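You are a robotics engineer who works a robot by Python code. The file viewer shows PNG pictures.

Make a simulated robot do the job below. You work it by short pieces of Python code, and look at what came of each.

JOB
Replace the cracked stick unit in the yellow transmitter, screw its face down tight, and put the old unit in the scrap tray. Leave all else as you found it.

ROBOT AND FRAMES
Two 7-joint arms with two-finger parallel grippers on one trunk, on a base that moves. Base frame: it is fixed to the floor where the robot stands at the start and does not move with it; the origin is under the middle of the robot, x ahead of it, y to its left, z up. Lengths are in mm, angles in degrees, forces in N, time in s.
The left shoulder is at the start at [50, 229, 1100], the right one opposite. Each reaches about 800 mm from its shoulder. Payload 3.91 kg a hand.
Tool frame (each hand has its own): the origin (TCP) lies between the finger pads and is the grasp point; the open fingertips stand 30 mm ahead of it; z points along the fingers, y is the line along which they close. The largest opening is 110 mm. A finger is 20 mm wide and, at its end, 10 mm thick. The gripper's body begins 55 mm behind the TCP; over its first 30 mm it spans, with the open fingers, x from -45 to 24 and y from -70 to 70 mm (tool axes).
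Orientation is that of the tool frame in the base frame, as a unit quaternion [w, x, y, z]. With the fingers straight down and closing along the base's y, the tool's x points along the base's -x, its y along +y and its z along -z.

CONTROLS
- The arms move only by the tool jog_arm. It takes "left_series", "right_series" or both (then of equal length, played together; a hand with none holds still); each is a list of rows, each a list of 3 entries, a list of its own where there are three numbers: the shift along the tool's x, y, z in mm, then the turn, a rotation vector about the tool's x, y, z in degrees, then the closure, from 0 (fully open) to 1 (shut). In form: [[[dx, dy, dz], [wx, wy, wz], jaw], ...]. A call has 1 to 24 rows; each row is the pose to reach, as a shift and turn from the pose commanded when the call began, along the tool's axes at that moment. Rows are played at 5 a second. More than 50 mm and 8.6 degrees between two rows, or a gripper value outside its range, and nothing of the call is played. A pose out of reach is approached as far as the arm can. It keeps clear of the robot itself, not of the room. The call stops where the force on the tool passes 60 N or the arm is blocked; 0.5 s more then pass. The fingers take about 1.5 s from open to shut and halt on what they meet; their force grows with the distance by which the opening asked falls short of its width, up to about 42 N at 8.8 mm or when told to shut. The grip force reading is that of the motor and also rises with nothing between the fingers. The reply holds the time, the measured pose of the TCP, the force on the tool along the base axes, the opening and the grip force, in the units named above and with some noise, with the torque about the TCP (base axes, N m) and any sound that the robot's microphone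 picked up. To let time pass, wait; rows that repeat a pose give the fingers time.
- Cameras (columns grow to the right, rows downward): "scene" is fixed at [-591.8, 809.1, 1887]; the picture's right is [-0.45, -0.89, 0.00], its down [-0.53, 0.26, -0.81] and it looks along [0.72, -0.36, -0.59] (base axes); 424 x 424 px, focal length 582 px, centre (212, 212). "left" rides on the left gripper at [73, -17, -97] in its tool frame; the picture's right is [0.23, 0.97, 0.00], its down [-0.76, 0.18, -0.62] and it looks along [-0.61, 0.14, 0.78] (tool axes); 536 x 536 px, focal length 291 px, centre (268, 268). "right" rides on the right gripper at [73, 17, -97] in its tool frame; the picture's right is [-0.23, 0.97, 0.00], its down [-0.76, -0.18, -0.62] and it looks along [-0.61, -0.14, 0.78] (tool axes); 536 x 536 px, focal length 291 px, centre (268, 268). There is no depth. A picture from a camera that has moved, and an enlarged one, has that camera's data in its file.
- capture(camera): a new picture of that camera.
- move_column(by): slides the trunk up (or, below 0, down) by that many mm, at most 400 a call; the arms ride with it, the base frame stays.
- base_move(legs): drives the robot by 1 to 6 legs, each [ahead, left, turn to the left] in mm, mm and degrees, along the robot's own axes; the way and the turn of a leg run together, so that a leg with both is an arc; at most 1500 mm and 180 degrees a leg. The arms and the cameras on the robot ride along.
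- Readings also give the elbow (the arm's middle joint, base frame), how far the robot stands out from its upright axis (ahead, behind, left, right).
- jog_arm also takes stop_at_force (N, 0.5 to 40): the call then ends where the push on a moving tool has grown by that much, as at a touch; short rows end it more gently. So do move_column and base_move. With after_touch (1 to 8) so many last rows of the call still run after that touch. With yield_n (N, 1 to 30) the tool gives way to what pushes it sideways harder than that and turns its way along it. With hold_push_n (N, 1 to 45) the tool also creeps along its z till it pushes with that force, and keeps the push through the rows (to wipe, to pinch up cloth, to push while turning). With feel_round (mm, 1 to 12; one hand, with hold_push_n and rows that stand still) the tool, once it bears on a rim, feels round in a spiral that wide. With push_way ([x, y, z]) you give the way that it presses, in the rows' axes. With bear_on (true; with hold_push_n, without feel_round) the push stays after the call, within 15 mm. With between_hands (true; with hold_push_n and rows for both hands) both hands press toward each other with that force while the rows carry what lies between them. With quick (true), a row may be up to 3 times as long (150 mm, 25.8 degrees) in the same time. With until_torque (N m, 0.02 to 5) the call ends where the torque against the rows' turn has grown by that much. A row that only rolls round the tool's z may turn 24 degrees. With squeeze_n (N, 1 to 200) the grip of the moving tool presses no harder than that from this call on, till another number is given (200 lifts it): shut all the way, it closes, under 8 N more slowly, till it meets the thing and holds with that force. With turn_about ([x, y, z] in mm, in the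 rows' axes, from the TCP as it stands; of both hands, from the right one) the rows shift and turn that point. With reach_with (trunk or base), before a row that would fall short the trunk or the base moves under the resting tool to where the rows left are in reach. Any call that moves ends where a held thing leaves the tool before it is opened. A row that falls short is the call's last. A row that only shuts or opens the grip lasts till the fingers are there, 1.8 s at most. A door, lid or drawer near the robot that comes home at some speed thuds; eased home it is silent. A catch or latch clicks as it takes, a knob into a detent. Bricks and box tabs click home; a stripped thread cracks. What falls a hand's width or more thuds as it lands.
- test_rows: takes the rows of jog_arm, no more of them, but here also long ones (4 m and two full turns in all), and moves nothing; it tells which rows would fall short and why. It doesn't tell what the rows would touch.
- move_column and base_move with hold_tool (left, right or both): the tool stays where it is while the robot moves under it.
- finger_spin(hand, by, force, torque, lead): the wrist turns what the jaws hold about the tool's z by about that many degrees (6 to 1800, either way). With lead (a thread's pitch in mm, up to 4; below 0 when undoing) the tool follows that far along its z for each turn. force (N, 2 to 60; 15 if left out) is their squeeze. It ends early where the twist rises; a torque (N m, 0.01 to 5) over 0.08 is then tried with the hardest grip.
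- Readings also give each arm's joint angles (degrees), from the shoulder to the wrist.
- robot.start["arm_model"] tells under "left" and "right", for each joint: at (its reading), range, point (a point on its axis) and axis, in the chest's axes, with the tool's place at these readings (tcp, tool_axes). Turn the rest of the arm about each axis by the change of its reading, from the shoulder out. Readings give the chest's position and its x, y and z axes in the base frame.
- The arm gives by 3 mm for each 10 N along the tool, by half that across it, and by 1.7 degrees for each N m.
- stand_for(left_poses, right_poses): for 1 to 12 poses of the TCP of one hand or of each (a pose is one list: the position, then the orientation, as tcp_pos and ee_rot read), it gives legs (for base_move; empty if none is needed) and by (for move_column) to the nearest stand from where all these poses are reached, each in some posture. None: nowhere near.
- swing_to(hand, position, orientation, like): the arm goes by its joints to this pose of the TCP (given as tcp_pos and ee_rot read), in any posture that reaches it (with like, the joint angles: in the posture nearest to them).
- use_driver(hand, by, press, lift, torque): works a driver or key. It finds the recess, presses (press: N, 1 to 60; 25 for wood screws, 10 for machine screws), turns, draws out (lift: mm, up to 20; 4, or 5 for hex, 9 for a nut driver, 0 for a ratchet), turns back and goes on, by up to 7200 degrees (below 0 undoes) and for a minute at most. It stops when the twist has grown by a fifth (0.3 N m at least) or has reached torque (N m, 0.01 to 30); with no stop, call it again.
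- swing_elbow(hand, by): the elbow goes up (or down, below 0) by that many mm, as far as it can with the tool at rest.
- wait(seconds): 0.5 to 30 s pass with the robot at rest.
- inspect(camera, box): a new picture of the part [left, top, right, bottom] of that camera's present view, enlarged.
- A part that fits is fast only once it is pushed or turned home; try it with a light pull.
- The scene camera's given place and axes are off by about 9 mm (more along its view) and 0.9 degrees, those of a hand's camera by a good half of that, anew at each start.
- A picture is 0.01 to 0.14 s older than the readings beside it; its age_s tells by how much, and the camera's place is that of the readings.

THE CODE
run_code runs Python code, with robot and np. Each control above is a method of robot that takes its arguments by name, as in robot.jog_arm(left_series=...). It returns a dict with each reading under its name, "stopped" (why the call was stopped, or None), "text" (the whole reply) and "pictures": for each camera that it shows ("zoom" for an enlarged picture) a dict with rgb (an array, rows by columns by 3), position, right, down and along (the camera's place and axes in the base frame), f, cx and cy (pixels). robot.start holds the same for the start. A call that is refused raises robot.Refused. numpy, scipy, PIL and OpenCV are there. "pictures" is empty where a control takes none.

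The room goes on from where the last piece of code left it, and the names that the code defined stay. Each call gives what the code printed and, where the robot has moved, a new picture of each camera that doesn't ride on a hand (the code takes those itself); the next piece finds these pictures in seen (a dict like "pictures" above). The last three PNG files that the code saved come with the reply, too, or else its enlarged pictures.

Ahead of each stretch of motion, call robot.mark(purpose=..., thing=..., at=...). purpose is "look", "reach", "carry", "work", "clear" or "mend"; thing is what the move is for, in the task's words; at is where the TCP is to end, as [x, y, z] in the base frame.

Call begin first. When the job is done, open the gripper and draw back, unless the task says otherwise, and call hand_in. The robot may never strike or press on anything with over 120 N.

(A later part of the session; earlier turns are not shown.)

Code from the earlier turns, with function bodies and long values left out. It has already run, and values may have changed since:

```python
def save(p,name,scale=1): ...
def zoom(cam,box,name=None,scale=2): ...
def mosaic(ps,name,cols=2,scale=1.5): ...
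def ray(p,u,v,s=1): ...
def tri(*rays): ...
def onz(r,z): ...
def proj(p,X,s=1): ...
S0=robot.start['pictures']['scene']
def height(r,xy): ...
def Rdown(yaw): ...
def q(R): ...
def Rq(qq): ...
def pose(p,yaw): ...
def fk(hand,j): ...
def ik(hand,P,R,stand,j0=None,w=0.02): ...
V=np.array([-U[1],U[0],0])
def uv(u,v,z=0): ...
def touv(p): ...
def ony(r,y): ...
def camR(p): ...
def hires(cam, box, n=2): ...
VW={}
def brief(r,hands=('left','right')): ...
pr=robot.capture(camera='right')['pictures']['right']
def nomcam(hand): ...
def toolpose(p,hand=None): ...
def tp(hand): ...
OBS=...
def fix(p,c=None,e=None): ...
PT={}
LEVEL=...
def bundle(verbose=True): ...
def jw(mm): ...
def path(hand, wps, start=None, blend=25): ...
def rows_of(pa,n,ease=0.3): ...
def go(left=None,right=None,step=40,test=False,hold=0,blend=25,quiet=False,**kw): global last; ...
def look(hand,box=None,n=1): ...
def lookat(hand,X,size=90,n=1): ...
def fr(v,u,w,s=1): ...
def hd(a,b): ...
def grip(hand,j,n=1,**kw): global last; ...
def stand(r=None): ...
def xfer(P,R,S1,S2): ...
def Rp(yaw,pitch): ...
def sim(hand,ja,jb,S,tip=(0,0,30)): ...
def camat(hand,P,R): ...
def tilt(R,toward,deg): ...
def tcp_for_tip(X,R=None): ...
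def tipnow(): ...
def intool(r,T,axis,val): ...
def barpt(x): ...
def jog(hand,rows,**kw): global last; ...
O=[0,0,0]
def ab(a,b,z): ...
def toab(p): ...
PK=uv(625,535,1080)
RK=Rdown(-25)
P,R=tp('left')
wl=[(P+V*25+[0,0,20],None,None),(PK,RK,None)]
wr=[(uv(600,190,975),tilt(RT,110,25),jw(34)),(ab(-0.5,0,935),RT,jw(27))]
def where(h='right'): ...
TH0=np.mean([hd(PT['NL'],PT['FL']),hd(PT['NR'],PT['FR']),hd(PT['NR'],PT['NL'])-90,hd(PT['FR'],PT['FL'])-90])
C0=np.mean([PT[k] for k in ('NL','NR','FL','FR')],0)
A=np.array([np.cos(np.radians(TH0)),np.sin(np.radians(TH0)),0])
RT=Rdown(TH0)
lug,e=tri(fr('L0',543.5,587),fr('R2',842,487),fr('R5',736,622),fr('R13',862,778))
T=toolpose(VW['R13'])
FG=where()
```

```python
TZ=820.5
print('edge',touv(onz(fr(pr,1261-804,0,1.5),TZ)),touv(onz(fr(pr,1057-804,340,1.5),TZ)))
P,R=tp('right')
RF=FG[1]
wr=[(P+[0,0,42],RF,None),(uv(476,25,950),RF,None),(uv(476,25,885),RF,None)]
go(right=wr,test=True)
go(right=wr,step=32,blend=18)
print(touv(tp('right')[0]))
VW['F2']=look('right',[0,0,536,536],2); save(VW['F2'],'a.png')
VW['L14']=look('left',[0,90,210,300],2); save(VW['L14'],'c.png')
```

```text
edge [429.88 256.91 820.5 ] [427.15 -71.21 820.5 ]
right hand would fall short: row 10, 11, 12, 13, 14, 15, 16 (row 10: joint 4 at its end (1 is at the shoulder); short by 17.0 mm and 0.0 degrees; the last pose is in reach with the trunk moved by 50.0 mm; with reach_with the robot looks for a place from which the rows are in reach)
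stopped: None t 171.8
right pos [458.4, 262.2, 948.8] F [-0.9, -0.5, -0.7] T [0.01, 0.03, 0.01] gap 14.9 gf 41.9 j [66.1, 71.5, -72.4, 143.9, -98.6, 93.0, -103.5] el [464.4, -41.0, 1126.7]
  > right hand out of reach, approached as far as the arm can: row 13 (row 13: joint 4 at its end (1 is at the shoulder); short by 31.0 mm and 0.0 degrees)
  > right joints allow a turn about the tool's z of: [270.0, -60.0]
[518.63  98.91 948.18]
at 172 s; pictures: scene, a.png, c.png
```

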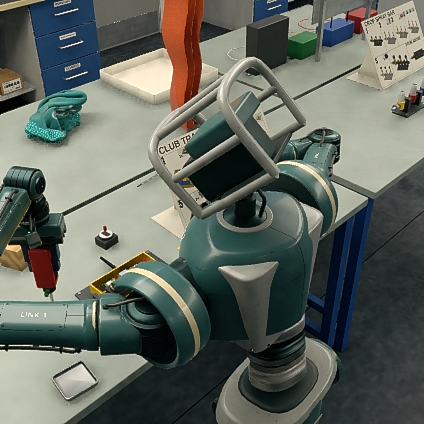

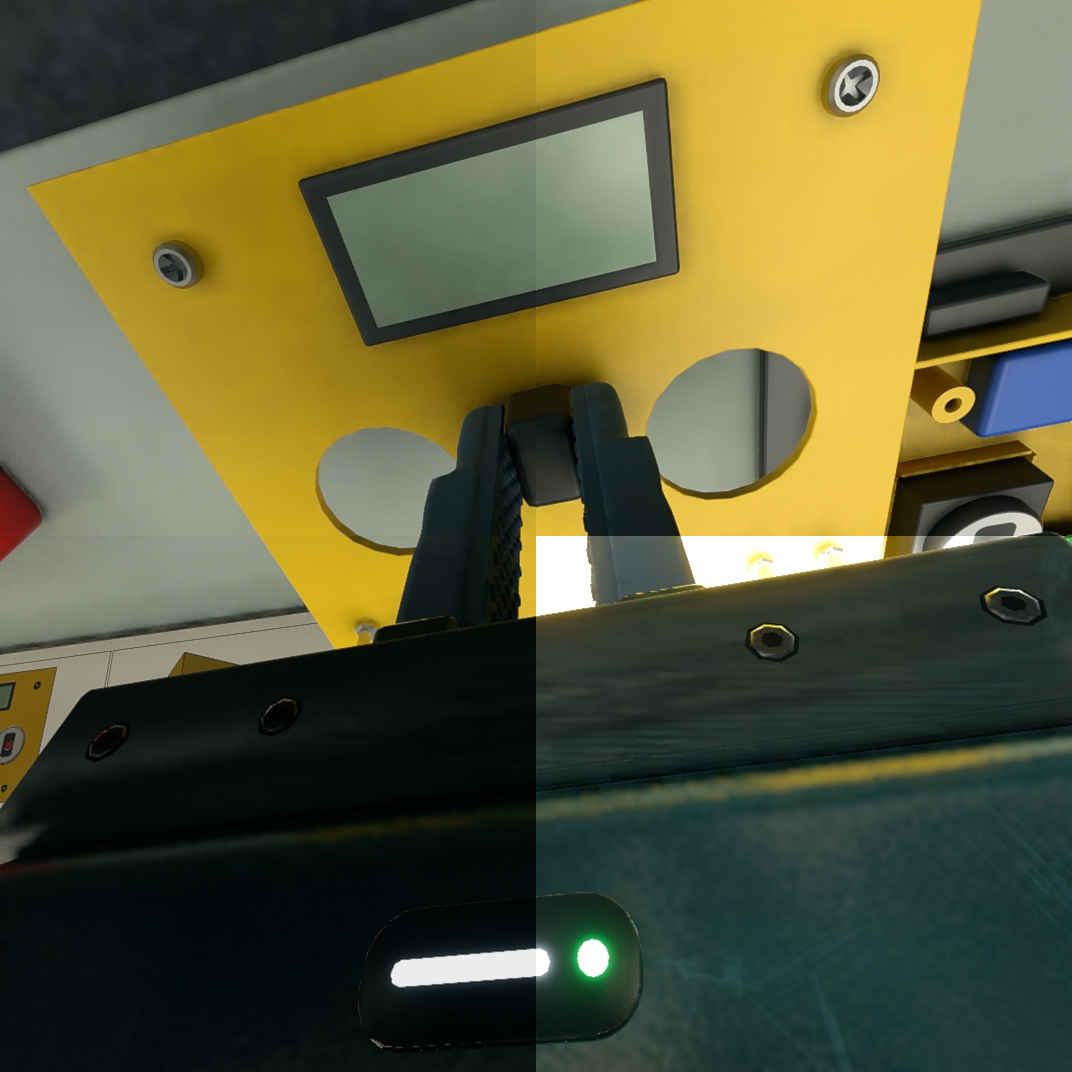

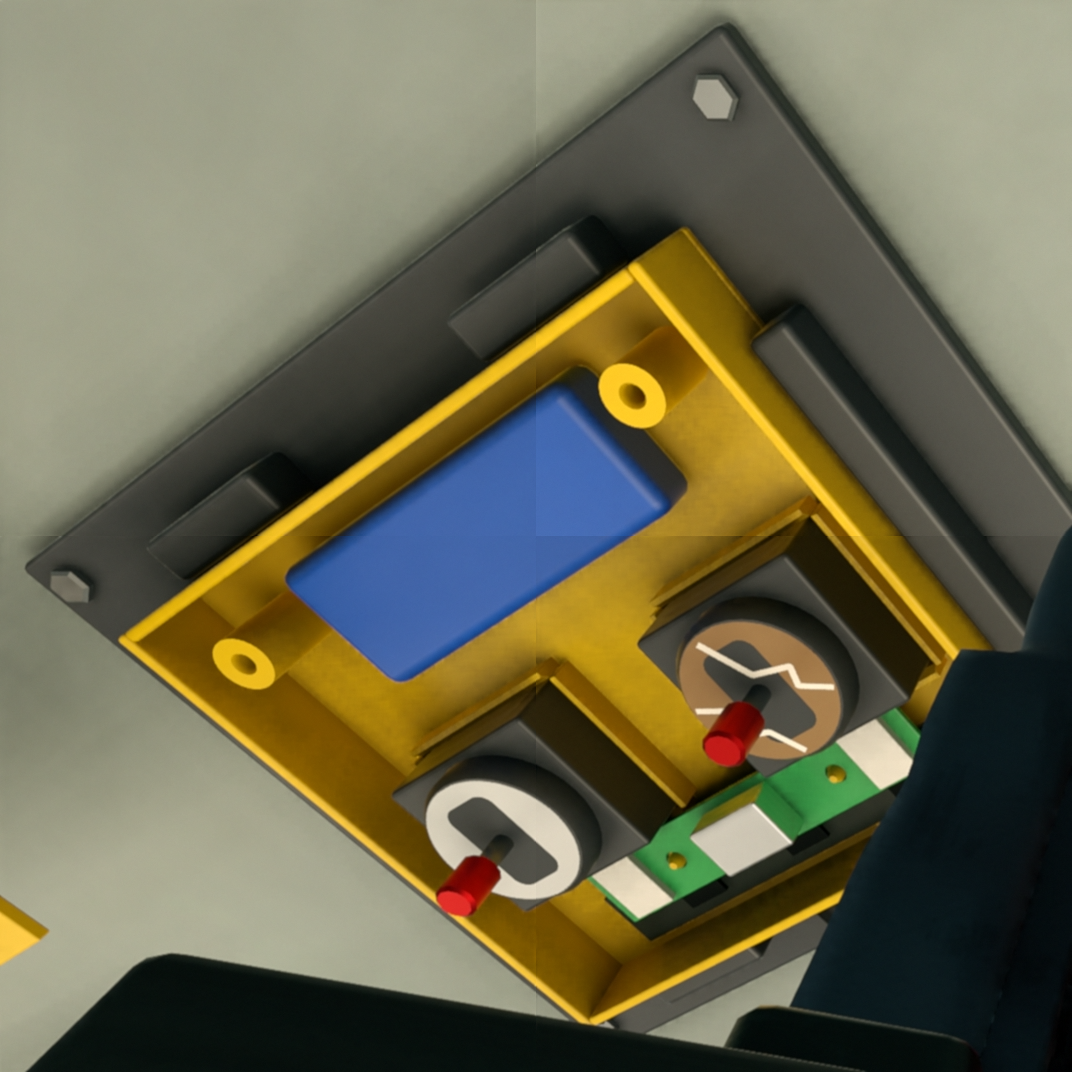

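```python
_go=go
def go(left=None,right=None,test=False,**kw):
    import io,contextlib
    f=io.StringIO()
    with contextlib.redirect_stdout(f): _go(left=left,right=right,test=True,**{k:v for k,v in kw.items() if k in ('step','hold','blend')})
    t=f.getvalue()
    if test: print(t.strip()); return
    if not t.startswith('every row is in reach'): raise RuntimeError(t)
    return _go(left=left,right=right,**kw)
print('tray corner',touv(onz(fr('F2',42,520),TZ+3)),touv(onz(fr('F2',0,468),TZ+3)))
print('edge',touv(onz(fr('F2',0,153),TZ)),touv(onz(fr('F2',525,0),TZ)))
for px in ((271,217),(302,196),(329,211),(298,232)): print('tray rim',touv(onz(fr(S0,*px),TZ+28)))
wr=[(uv(520,20,915),RF,None),(uv(474,-40,880),RF,None),(uv(474,-40,872),RF,None)]
go(right=wr,test=True)
```

```text
tray corner [ 556.21 -158.62  823.5 ] [ 526.92 -154.9   823.5 ]
edge [427.42 -62.37 820.5 ] [433.01 114.22 820.5 ]
tray rim [ 559.77 -159.38  848.5 ]
tray rim [ 559.57 -311.52  848.5 ]
tray rim [ 452.15 -302.99  848.5 ]
tray rim [ 457.34 -156.48  848.5 ]
every row is in reach
at 172 s; pictures: scene
```

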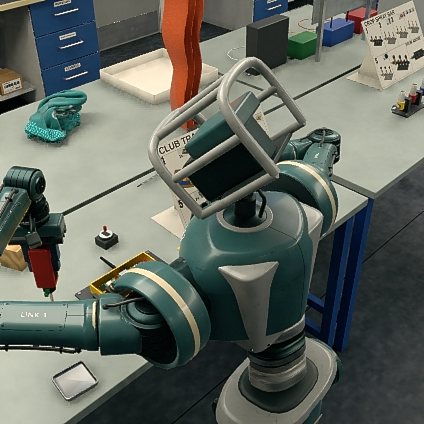

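```python
robot.mark(purpose='carry',thing='face of the transmitter',at=uv(475,-37,858).tolist())
wr=[(uv(520,20,915),RF,None),(uv(475,-37,880),RF,None),(uv(475,-37,870),RF,None)]
go(right=wr,step=25,blend=15)
print(touv(tp('right')[0]))
jog('right',[([0,0,z],O,1.0) for z in np.arange(1.5,16.6,1.5)],stop_at_force=3)
FS=tp('right'); print(touv(FS[0]))
r=robot.wait(seconds=0.5); brief(r,['right'])
VW['F3']=look('right',[0,0,536,536],2); save(VW['F3'],'a.png')
```

```text
stopped: None t 174.4
right pos [460.5, 121.1, 870.9] F [0.4, -0.3, -1.3] T [0.04, 0.01, -0.01] gap 14.9 gf 41.7 j [50.8, 103.0, -83.8, 140.0, -110.6, 63.4, -132.5] el [337.0, -113.3, 1198.1]
  > right joints allow a turn about the tool's z of: [300.0, -40.0]
[474.26 -36.67 870.71]
stopped: stopped in row 11 (right hand): the force on the tool changed by as much as was asked; the commanded pose now lies on the row's line, as far along as the tool got t 177.0
right pos [461.0, 120.3, 858.0] F [-1.0, 0.2, 0.1] T [-0.09, -0.08, -0.02] gap 14.9 gf 41.8 j [49.3, 101.4, -85.2, 138.9, -113.3, 61.7, -131.2] el [342.0, -111.1, 1196.2]
  > right joints allow a turn about the tool's z of: [300.0, -40.0]
  > stopped in row 11 (right hand): the force on the tool changed by as much as was asked; the commanded pose now lies on the row's line, as far along as the tool got
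[473.7  -35.31 857.63]
stopped: None t 177.5
right pos [461.1, 120.3, 858.0] F [-0.1, 0.4, -1.9] T [0.02, -0.02, -0.02] gap 14.9 gf 42.3 j [49.3, 101.4, -85.3, 138.9, -113.3, 61.7, -131.2] el [342.0, -111.1, 1196.2]
  > left_mean force: [0.08, -0.03, -3.47]
  > right_mean force: [0.04, -0.07, -0.13]
at 178 s; pictures: scene, a.png
```

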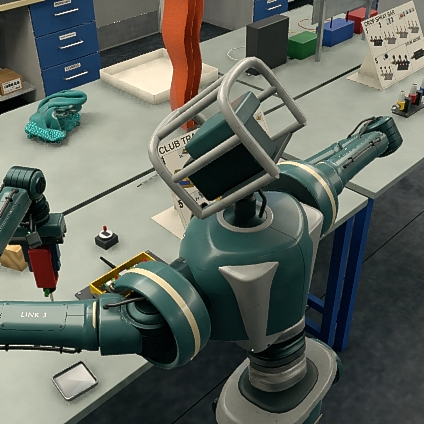

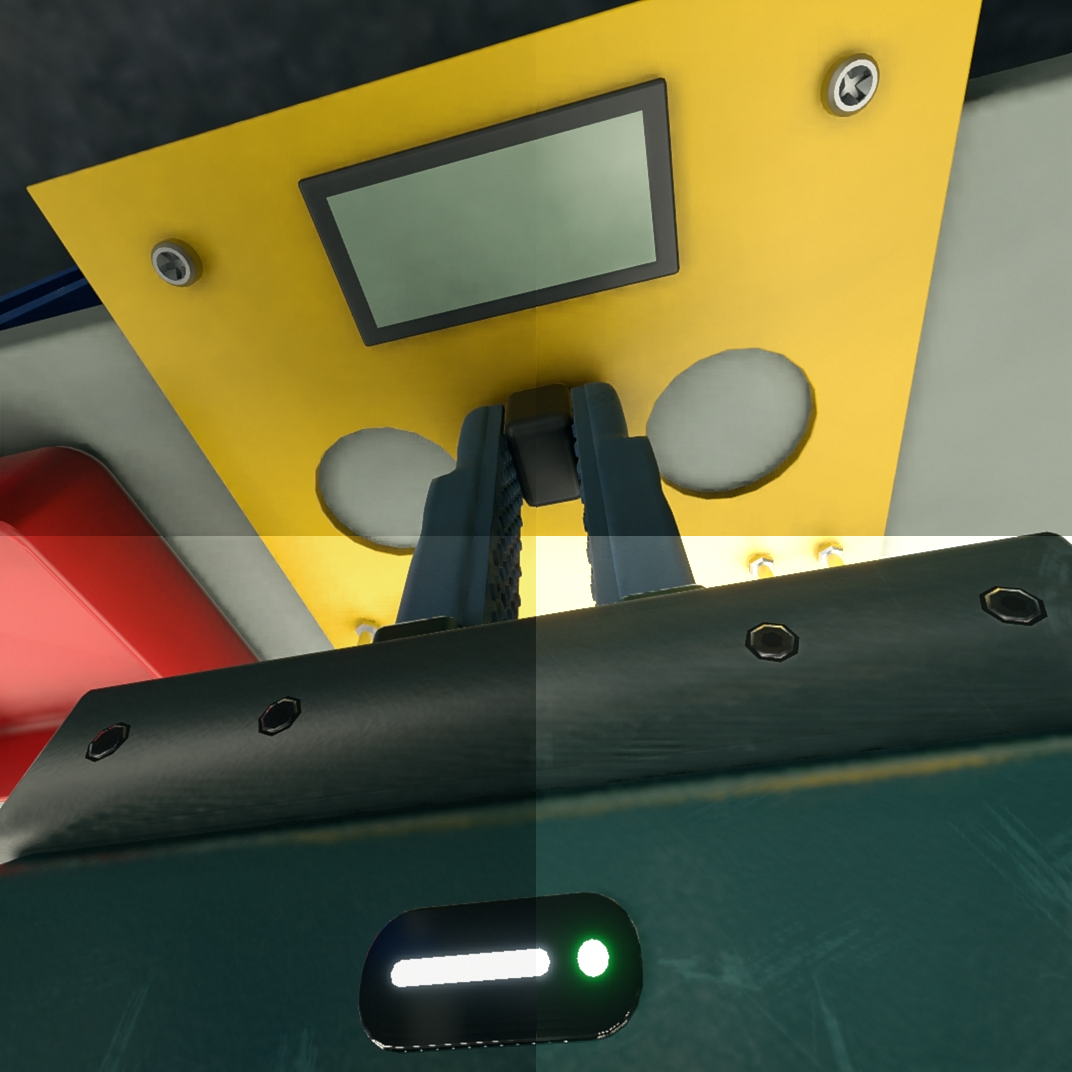

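```python
for z in (845,850,855): print(toab(onz(fr('L14',742,838),z)))
VW['L15']=look('left',[85,190,195,300],1); save(VW['L15'],'c.png',2)
robot.mark(purpose='clear',thing='face of the transmitter',at=(FS[0]+[0,0,30]).tolist())
grip('right',jw(32))
VW['F4']=look('right',[0,0,536,536],2)
robot.mark(purpose='reach',thing='green bridge board',at=ab(46,0,872).tolist())
wr=[(FS[0]+[0,0,30],None,None),(uv(535,10,930),RT,None),(ab(46,-30,945),RT,jw(40)),(ab(46,0,935),RT,jw(40))]
go(right=wr,blend=15)
where()
VW['R16']=look('right',[60,0,460,400],3); save(VW['R16'],'a.png')
```

```text
[ 50.29  -9.07 845.  ]
[ 48.46  -4.94 850.  ]
[ 46.63  -0.8  855.  ]
stopped: None t 178.6
right pos [458.6, 120.8, 856.4] F [0.1, -0.3, 0.1] T [-0.03, 0.01, 0.03] gap 32.0 gf 0.1 j [49.3, 101.4, -85.3, 139.0, -113.5, 61.8, -131.0] el [342.0, -111.1, 1196.2]
  > left_mean force: [-0.06, 0.11, -3.14]
  > right_mean force: [0.04, -0.07, 0.04]
  > right joints allow a turn about the tool's z of: [300.0, -40.0]
stopped: None t 182.5
right pos [541.4, 507.4, 935.5] F [-0.7, -0.8, -0.2] T [0.0, 0.0, -0.01] gap 38.0 gf 0.0 j [72.5, 21.2, -75.5, 95.1, -105.7, 99.0, -104.3] el [546.2, 207.9, 1084.6]
  > right joints allow a turn about the tool's z of: [280.0, -70.0]
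right ab [ 45.62   0.6  936.45] rot [ 0.09 -0.03  0.42]
at 182 s; pictures: scene, c.png, a.png
```

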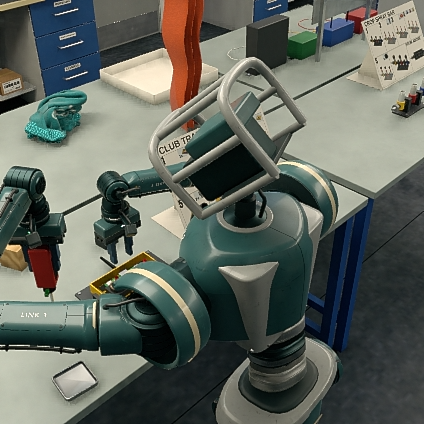

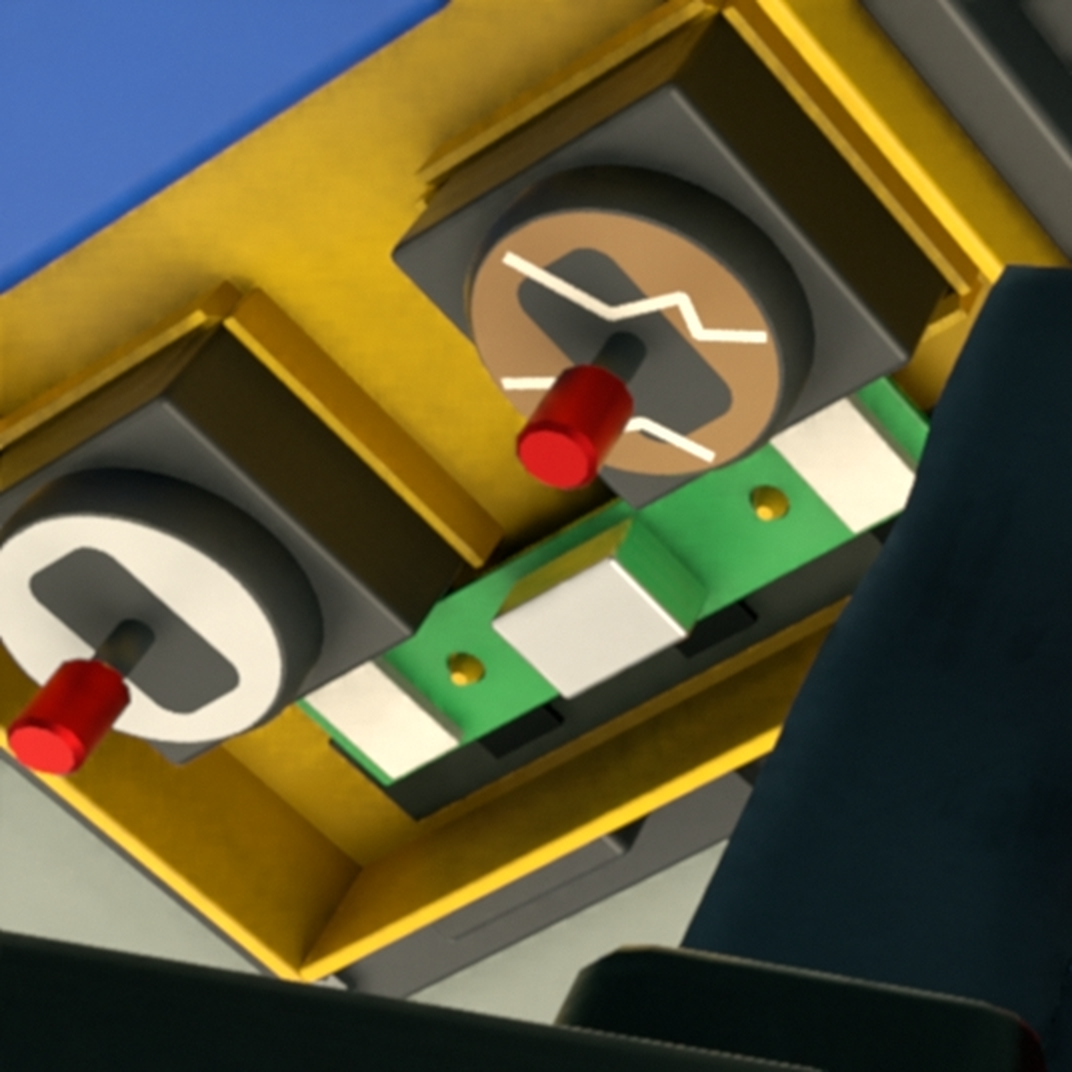

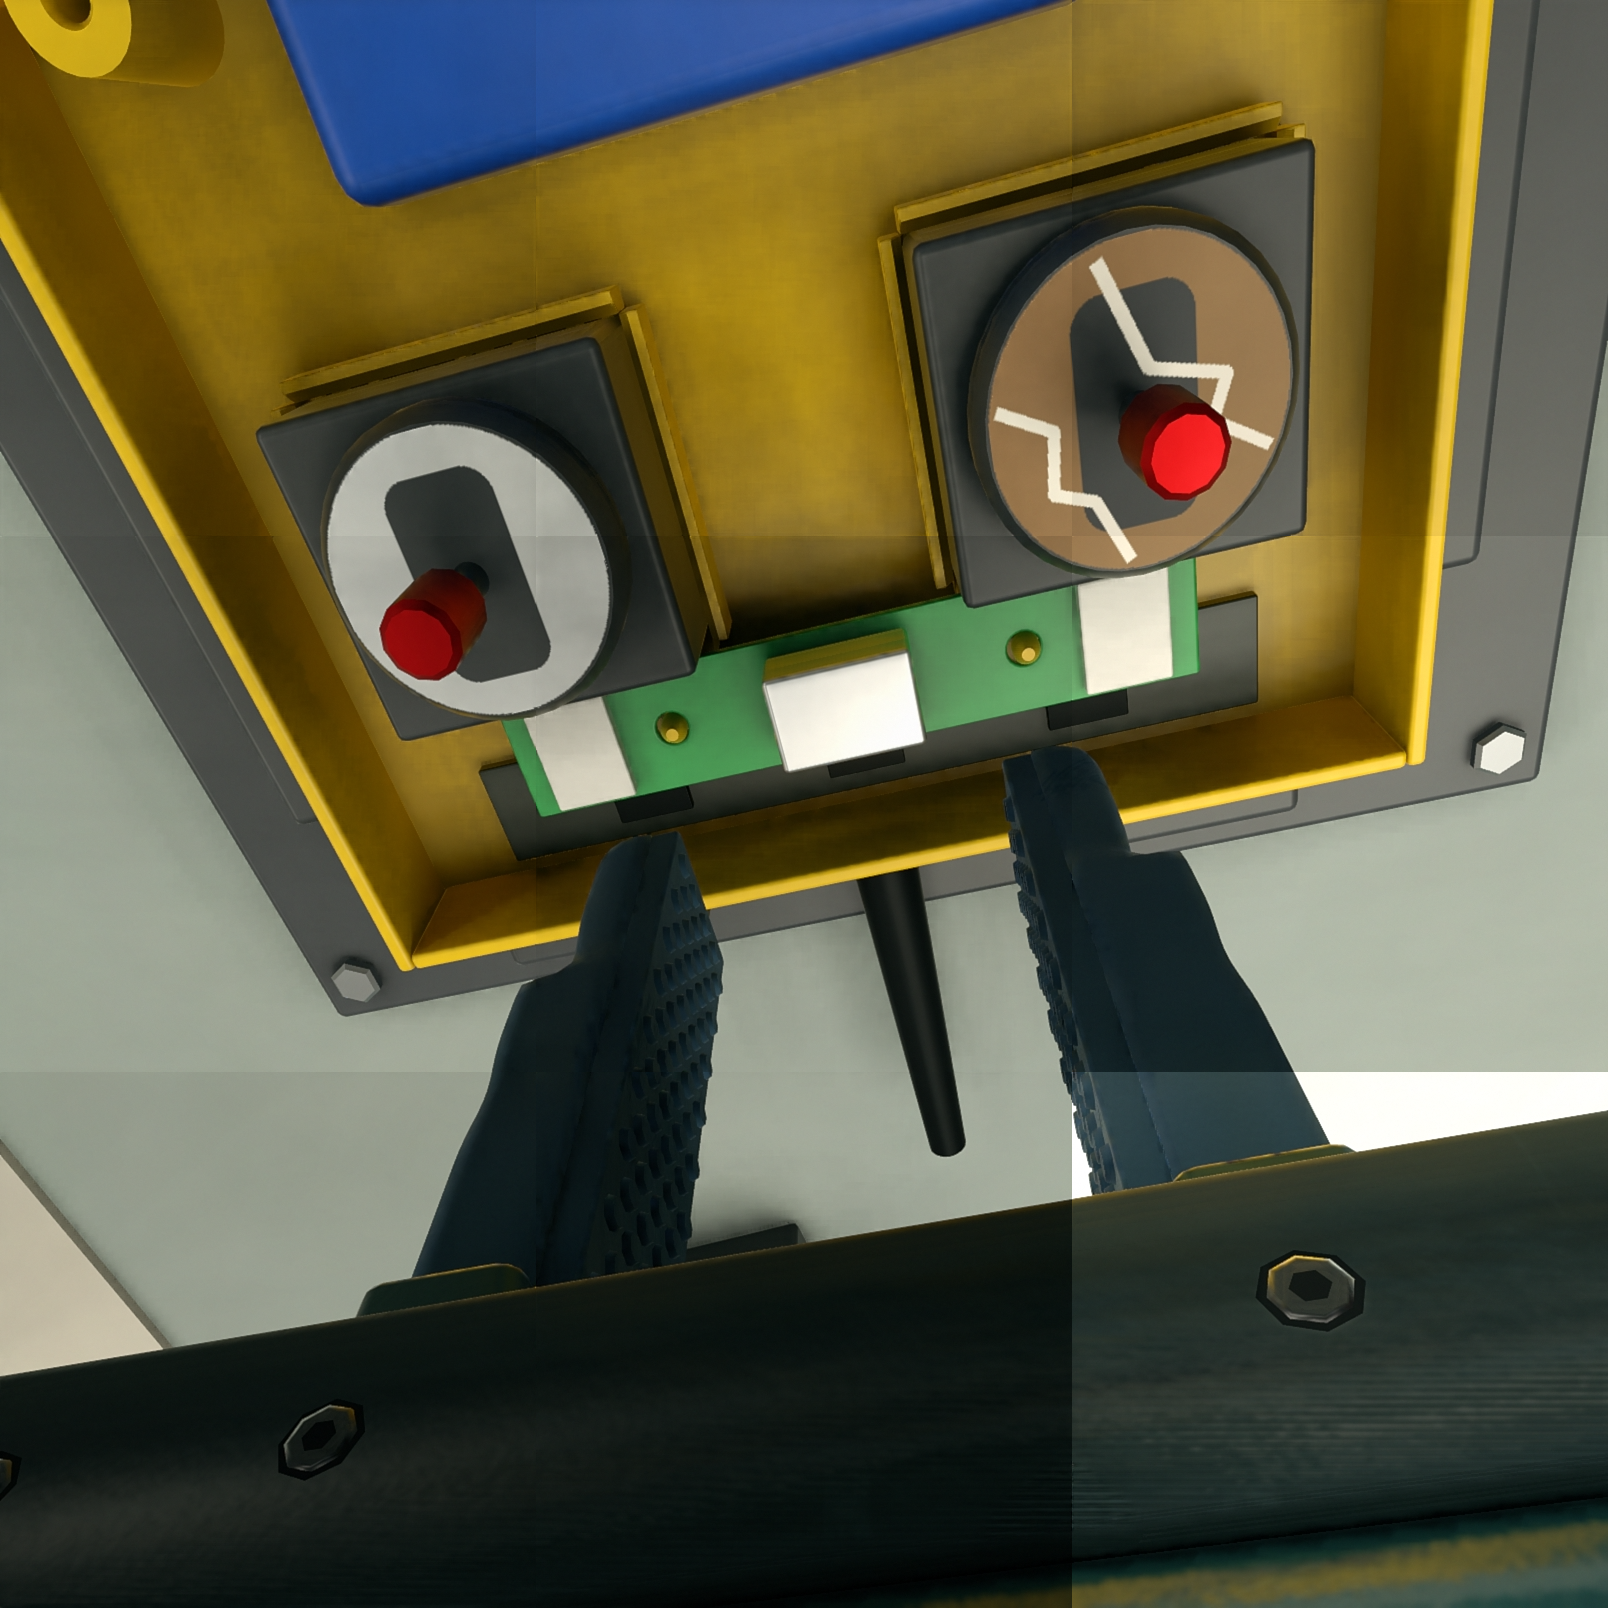

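```python
pp=dict(cNL=((612,560),(908,652)),cFL=((686,632),(924,741)),cFR=((568,698),(786,771)),cNR=((495,625),(764,684)),pinL=((764,510),(1028,654)),pinR=((458,676),(672,735)),uNL=((675,92),(1312,143)),uFL=((905,357),(1303,530)),uFR=((637,506),(968,606)),uNR=((395,257),(916,244)),bFR=((388,786),(542,816)),rNL=((165,402),(595,340)),rFL=((413,635),(695,673)),k1=((506,258),(1096,261)),k2=((766,337),(1271,443)),k3=((713,458),(1132,559)),wFR=((856,533),(1088,695)),wFL=((460,742),(636,794)))
IN={}
for k,(a,b) in pp.items():
    X,e=tri(fr('L15',*a,2),fr('R16',*b)); IN[k]=X; print(k,toab(X),e,toab(onz(fr('R16',*b),X[2])))
print('bolts',toab(PT['boltFL']),toab(onz(fr('R16',1500,750),830.3)),toab(PT['boltFR']),toab(onz(fr('R16',355,982),830.3)))
print('boltNL L',toab(PT['boltNL']),toab(onz(fr('L14',714,98),830.3)))
print('boss',toab(onz(fr('L14',632,395),857.4)),toab(onz(fr('L14',244,663),857.4)))
print('board FL',toab(onz(fr('R16',1198,672),IN['bFR'][2])),'near edge',toab(onz(fr('R16',830,625),IN['bFR'][2])))
for px in ((884,240),(940,587),(897,211),(1280,106)): print('pocket',toab(onz(fr('R16',*px),840)))
print('wall',toab(onz(fr('R16',1406,750),857.4)),toab(onz(fr('R16',1423,762),857.4)))
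```

```text
cNL [ 38.74  11.09 856.32] [0.49, 0.49] [ 38.22  11.08 856.32]
cFL [ 53.38  10.97 855.77] [0.37, 0.37] [ 52.97  10.99 855.77]
cFR [ 53.47 -11.95 856.14] [0.62, 0.62] [ 52.8  -11.9  856.14]
cNR [ 38.85 -11.74 856.03] [0.64, 0.64] [ 38.17 -11.71 856.03]
pinL [ 45.81  29.7  848.46] [0.28, 0.28] [ 45.51  29.7  848.46]
pinR [ 45.88 -29.89 848.61] [0.28, 0.28] [ 45.58 -29.87 848.61]
uNL [-10.15  69.4  858.27] [0.87, 0.87] [-11.01  69.25 858.27]
uFL [ 33.39  69.29 858.  ] [0.15, 0.15] [ 33.23  69.27 858.  ]
uFR [ 33.66  21.06 857.04] [0.36, 0.36] [ 33.28  21.05 857.04]
uNR [-10.77  21.49 857.84] [1.0, 1.0] [-11.76  21.33 857.84]
bFR [ 56.55 -57.67 845.58] [0.71, 0.71] [ 55.77 -57.53 845.58]
rNL [-10.28 -20.88 859.02] [0.78, 0.78] [-11.05 -21.01 859.02]
rFL [ 33.85 -21.25 858.39] [0.45, 0.45] [ 33.37 -21.23 858.39]
k1 [ -5.52  41.44 868.15] [0.59, 0.59] [ -6.1   41.36 868.15]
k2 [ 18.91  61.91 867.87] [0.52, 0.52] [ 18.38  61.85 867.87]
k3 [ 29.23  43.4  867.84] [0.51, 0.51] [ 28.7   43.37 867.84]
wFR [ 54.89  38.49 848.43] [0.49, 0.49] [ 54.36  38.48 848.43]
wFL [ 55.03 -39.37 848.01] [0.47, 0.47] [ 54.52 -39.3  848.01]
bolts [ 89.63 114.49 830.34] [ 89.37 114.66 830.3 ] [  89.5  -115.27  830.4 ] [  89.1  -115.82  830.3 ]
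boltNL L [-89.86 114.67 830.25] [-89.4  112.87 830.3 ]
boss [-54.47  66.64 857.4 ] [-54.17 -68.82 857.4 ]
board FL [ 55.73  56.85 845.58] near edge [ 34.91  -0.38 845.58]
pocket [-11.98  18.01 840.  ]
pocket [ 34.73  17.9  840.  ]
pocket [-14.72  20.35 840.  ]
pocket [-14.5  70.9 840. ]
wall [ 71.13  86.43 857.4 ] [ 73.87  89.28 857.4 ]
at 182 s; pictures: none, as the robot has not moved
```

```python
OBS['L14']=dict(boltNL=(714,98),boltNR=(66,586))
VW['L15']['hand']='left'
for k,(a,b) in pp.items():
    OBS['L14'][k]=tuple(proj(VW['L14'],np.array(VW['L15']['position'])+400*ray(VW['L15'],*a,2)[1]))
OBS['R16']={k:b for k,(a,b) in pp.items()}; OBS['R16'].update(boltFL=(1500,750),boltFR=(355,982),knobL=(1187,452),knobR=(418,641))
OBS['L14'].update(knobL=(724,751),knobR=(455,903))
for k in ('uNL','uFL','uFR','uNR','rNL','rFL'): del OBS['R16'][k]
OBS['R13'].update(k1=(1139,642),k2=(1289,768),k3=(1168,854))
LEVEL+=[['k1','k2','k3'],['cNL','cFL','cFR','cNR'],['pinL','pinR']]
bundle(False)
for k in ('cNL','cFL','cFR','cNR','pinL','pinR','bFR','k1','k2','k3','NL','FR','screwL','screwR'): print(k,toab(PT[k]))
for k in ('uNL','uFL','uFR','uNR','rNL','rFL'):
    a,b=pp[k]; X,e=tri(fr('L14',*OBS['L14'][k]),fr('R16',*b)); print(k,toab(X),e)
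```

```text
left [-0.67  2.89  1.26  0.1  -0.27 -0.69] [0.25 0.4  0.42 0.06 0.05 0.04]
right [-3.51  5.82  1.03  0.04  0.29  0.2 ] [0.22 0.35 0.39 0.05 0.05 0.04]
scene [-6.08  0.39  7.52  0.22  0.03  0.55] [3.14 3.92 2.47 0.15 0.12 0.11]
finger [ 9.37 55.4  29.9 ]
L0 rms 0.72 max 1.91 FL [ 0.33  0.64  0.15 -0.04  0.02  0.  ]
L2 rms 0.75 max 1.52 FL [-0.18  0.12 -0.08 -0.01 -0.04 -0.01]
R2 rms 0.40 max 1.04 lNL [-0.06 -0.03 -0.04  0.01 -0.   -0.  ]
S0 rms 1.23 max 4.40 NL [ 0.  0.  0. -0.  0.  0.]
S1 rms 0.31 max 0.70 bkNLb [-0. -0. -0.  0. -0. -0.]
L3 rms 0.68 max 1.33 bkNLb [-0.04 -0.02 -0.02  0.   -0.    0.  ]
R5 rms 0.60 max 1.76 NR [ 0.03  0.23  0.02 -0.02 -0.    0.01]
L6 rms 0.83 max 1.57 NL [-0.01 -0.34  0.02  0.02  0.   -0.01]
R13 rms 0.59 max 1.04 boltFL [-0.18 -0.1  -0.32  0.01 -0.   -0.  ]
L14 rms 0.68 max 1.43 pinL [ 0.03 -0.32 -0.05  0.02  0.01  0.02]
R16 rms 0.42 max 1.21 knobR [ 0.01  0.06  0.43 -0.    0.   -0.  ]
cNL [ 38.97  11.07 854.92]
cFL [ 53.52  11.03 854.87]
cFR [ 53.6  -11.95 854.9 ]
cNR [ 38.93 -11.73 854.87]
pinL [ 46.04  29.74 847.45]
pinR [ 46.14 -29.91 847.47]
bFR [ 56.59 -57.66 844.39]
k1 [ -5.39  41.45 866.65]
k2 [ 19.04  62.   866.59]
k3 [ 29.37  43.4  866.57]
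NL [-74.57  89.55 860.37]
FR [ 74.46 -89.52 860.48]
screwL [-55.05  67.49 864.31]
screwR [-55.3  -67.96 864.24]
uNL [-10.03  69.52 856.9 ] [0.39, 0.39]
uFL [ 33.56  69.39 856.81] [0.35, 0.35]
uFR [ 33.83  21.08 855.79] [0.17, 0.17]
uNR [-10.64  21.45 856.28] [0.5, 0.5]
rNL [-10.14 -21.15 857.24] [0.27, 0.27]
rFL [ 34.01 -21.31 857.09] [0.1, 0.1]
at 182 s; pictures: none, as the robot has not moved
```

```python
robot.mark(purpose='reach',thing='green bridge board',at=ab(46.8,-0.3,876).tolist())
go(right=[(ab(47,-0.3,876.3),RT,jw(31))],step=15)
P,R=where()
mosaic([lookat('right',ab(46,0,850),200),lookat('left',ab(46,0,850),110)],'a.png')
```

```text
stopped: None t 184.0
right pos [545.1, 506.9, 876.2] F [0.5, 0.9, 0.0] T [0.02, 0.01, -0.01] gap 30.9 gf 0.1 j [67.7, 21.0, -79.5, 91.9, -110.6, 92.7, -106.1] el [539.4, 207.8, 1058.7]
  > right joints allow a turn about the tool's z of: [290.0, -70.0]
right ab [ 47.35   1.41 876.11] rot [-0.04  0.06 -0.02]
at 184 s; pictures: scene, a.png
```

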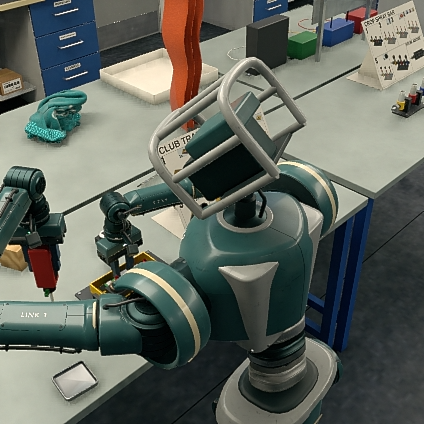

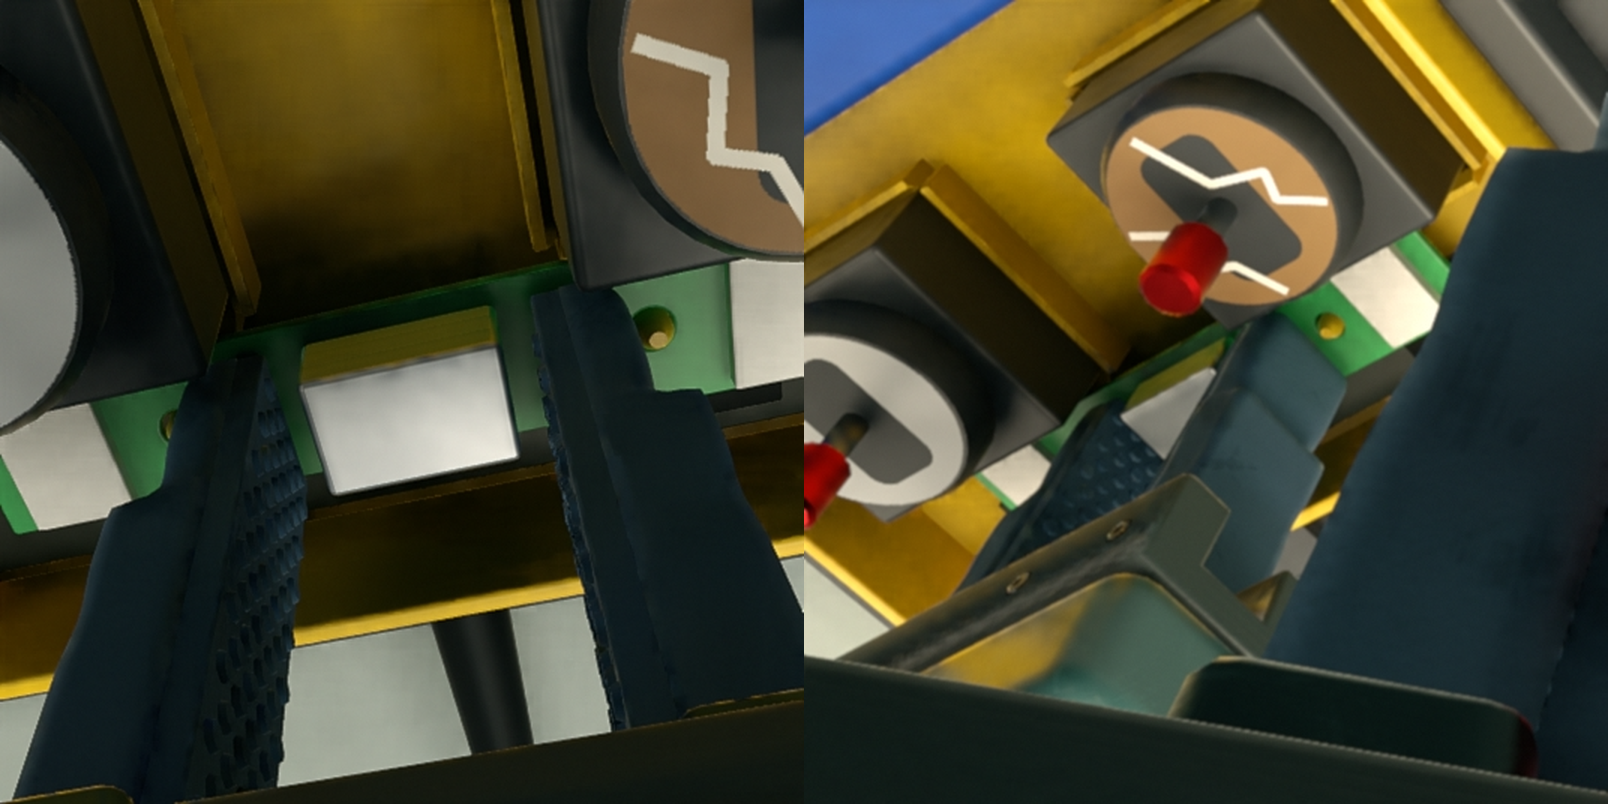

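```python
jog('right',[([0,-1.2,0],O,jw(28)),([0,-1.2,0],O,1.0),([0,-1.2,0],O,1.0)])
BG=where()
VW['B0']=look('right',[130,110,410,390],2)
robot.mark(purpose='carry',thing='green bridge board',at=uv(600,110,856).tolist())
jog('right',[([0,0,-z],O,1.0) for z in (1.5,3,4.5,6,8,10,13,16)],stop_at_force=25)
where()
VW['B1']=look('right',[130,110,410,390],2)
mosaic([VW['B0'],VW['B1']],'a.png',2,0.8); save(lookat('left',ab(46,0,850),110),'b.png',1.5)
```

```text
stopped: None t 185.1
right pos [544.3, 505.2, 876.2] F [-1.1, 1.7, -0.2] T [0.04, 0.0, 0.03] gap 22.7 gf 42.3 j [67.7, 21.2, -79.4, 92.1, -110.6, 92.8, -105.7] el [536.4, 206.0, 1058.1]
  > left_mean force: [0.37, -0.3, -3.27]
  > right_mean force: [-0.45, 0.69, -0.06]
  > right joints allow a turn about the tool's z of: [290.0, -70.0]
right ab [ 47.73  -0.95 877.1 ] rot [-0.02  0.15 -0.38]
stopped: None t 187.1
right pos [543.9, 506.6, 892.0] F [-0.2, 0.5, 0.0] T [-0.01, 0.01, 0.02] gap 22.7 gf 42.5 j [69.1, 21.3, -78.6, 93.1, -109.2, 94.4, -105.0] el [539.6, 203.2, 1065.5]
  > right joints allow a turn about the tool's z of: [290.0, -70.0]
right ab [ 47.59  -0.52 891.83] rot [-0.13  0.19 -0.41]
at 187 s; pictures: scene, a.png, b.png
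```

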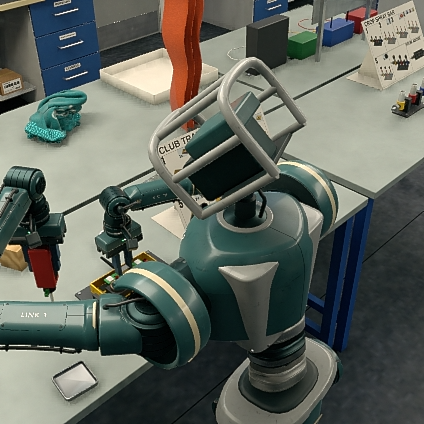

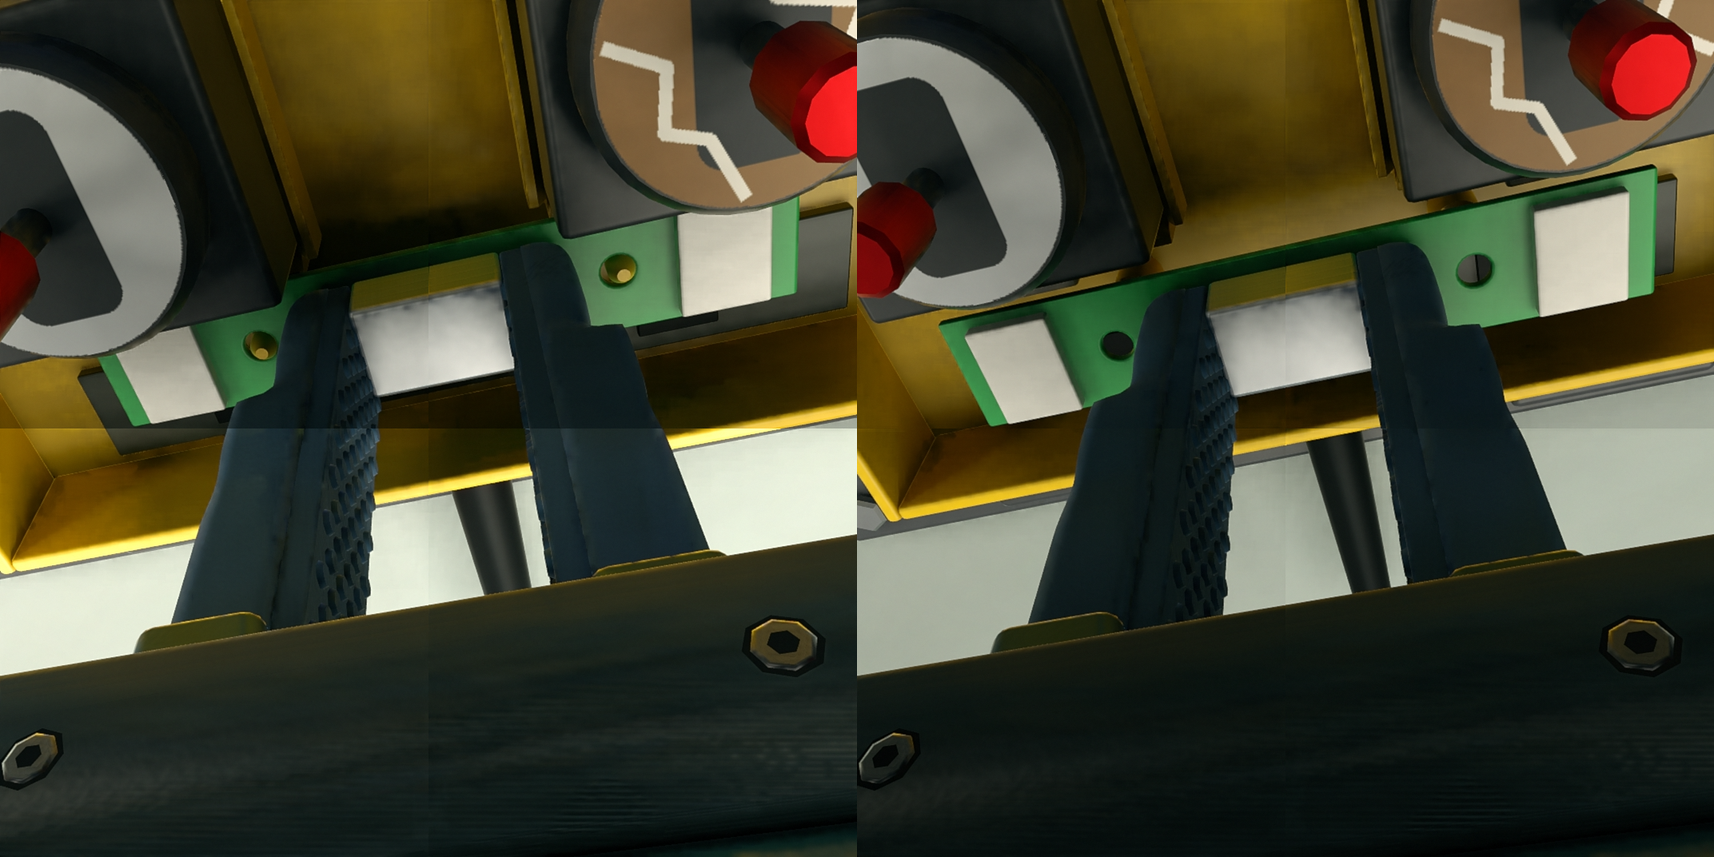

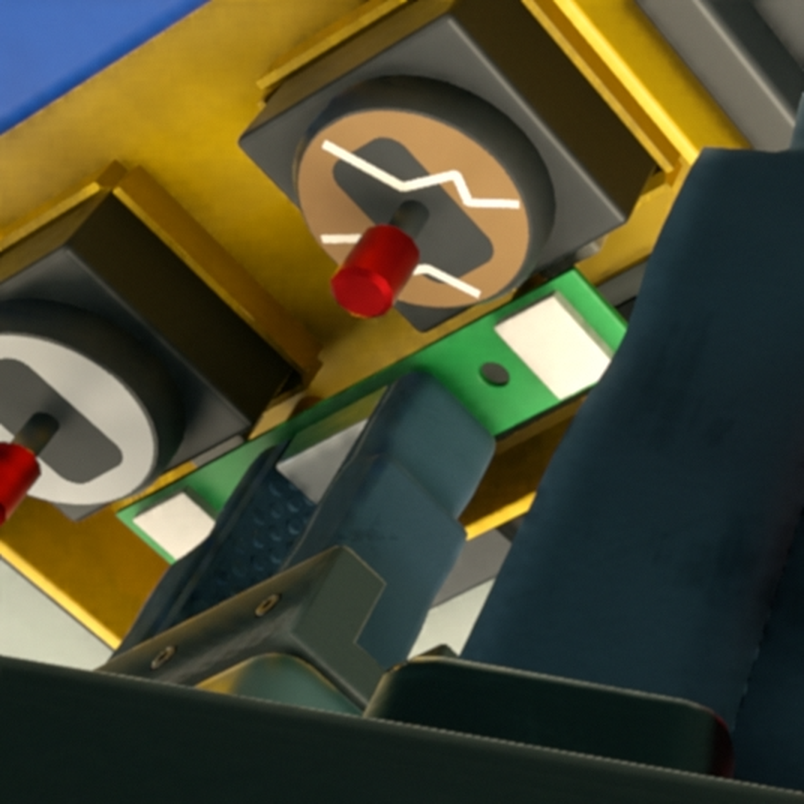

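```python
P,R=tp('right'); RB=BG[1]
go(right=[(P+[0,0,44],RB,None),(uv(603,95,925),RB,None),(uv(603,95,868),RB,None)],step=35,blend=20)
print(touv(tp('right')[0]))
jog('right',[([0,0,z],O,1.0) for z in np.arange(1.5,16.6,1.5)],stop_at_force=2.5)
BS=tp('right'); print(touv(BS[0]))
VW['B2']=look('right',[130,110,410,390],2); save(VW['B2'],'a.png')
VW['L17']=look('left',[85,190,195,300],1); save(VW['L17'],'c.png',2)
```

```text
stopped: None t 190.3
right pos [539.5, 283.4, 866.3] F [-0.2, 0.3, 0.6] T [-0.01, 0.0, 0.01] gap 22.7 gf 42.5 j [58.2, 63.0, -76.2, 122.5, -109.9, 85.1, -116.0] el [480.9, -6.4, 1089.2]
  > right joints allow a turn about the tool's z of: [300.0, -50.0]
[602.29  93.21 865.93]
stopped: stopped in row 11 (right hand): the force on the tool changed by as much as was asked; the commanded pose now lies on the row's line, as far along as the tool got t 193.2
right pos [539.4, 283.2, 853.2] F [0.3, -0.2, 0.2] T [0.0, -0.02, 0.01] gap 22.7 gf 42.3 j [56.9, 62.5, -77.0, 121.4, -111.5, 83.7, -116.2] el [480.0, -7.9, 1084.3]
  > right joints allow a turn about the tool's z of: [310.0, -50.0]
  > stopped in row 11 (right hand): the force on the tool changed by as much as was asked; the commanded pose now lies on the row's line, as far along as the tool got
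[601.92  93.51 853.24]
at 193 s; pictures: scene, a.png, c.png
```

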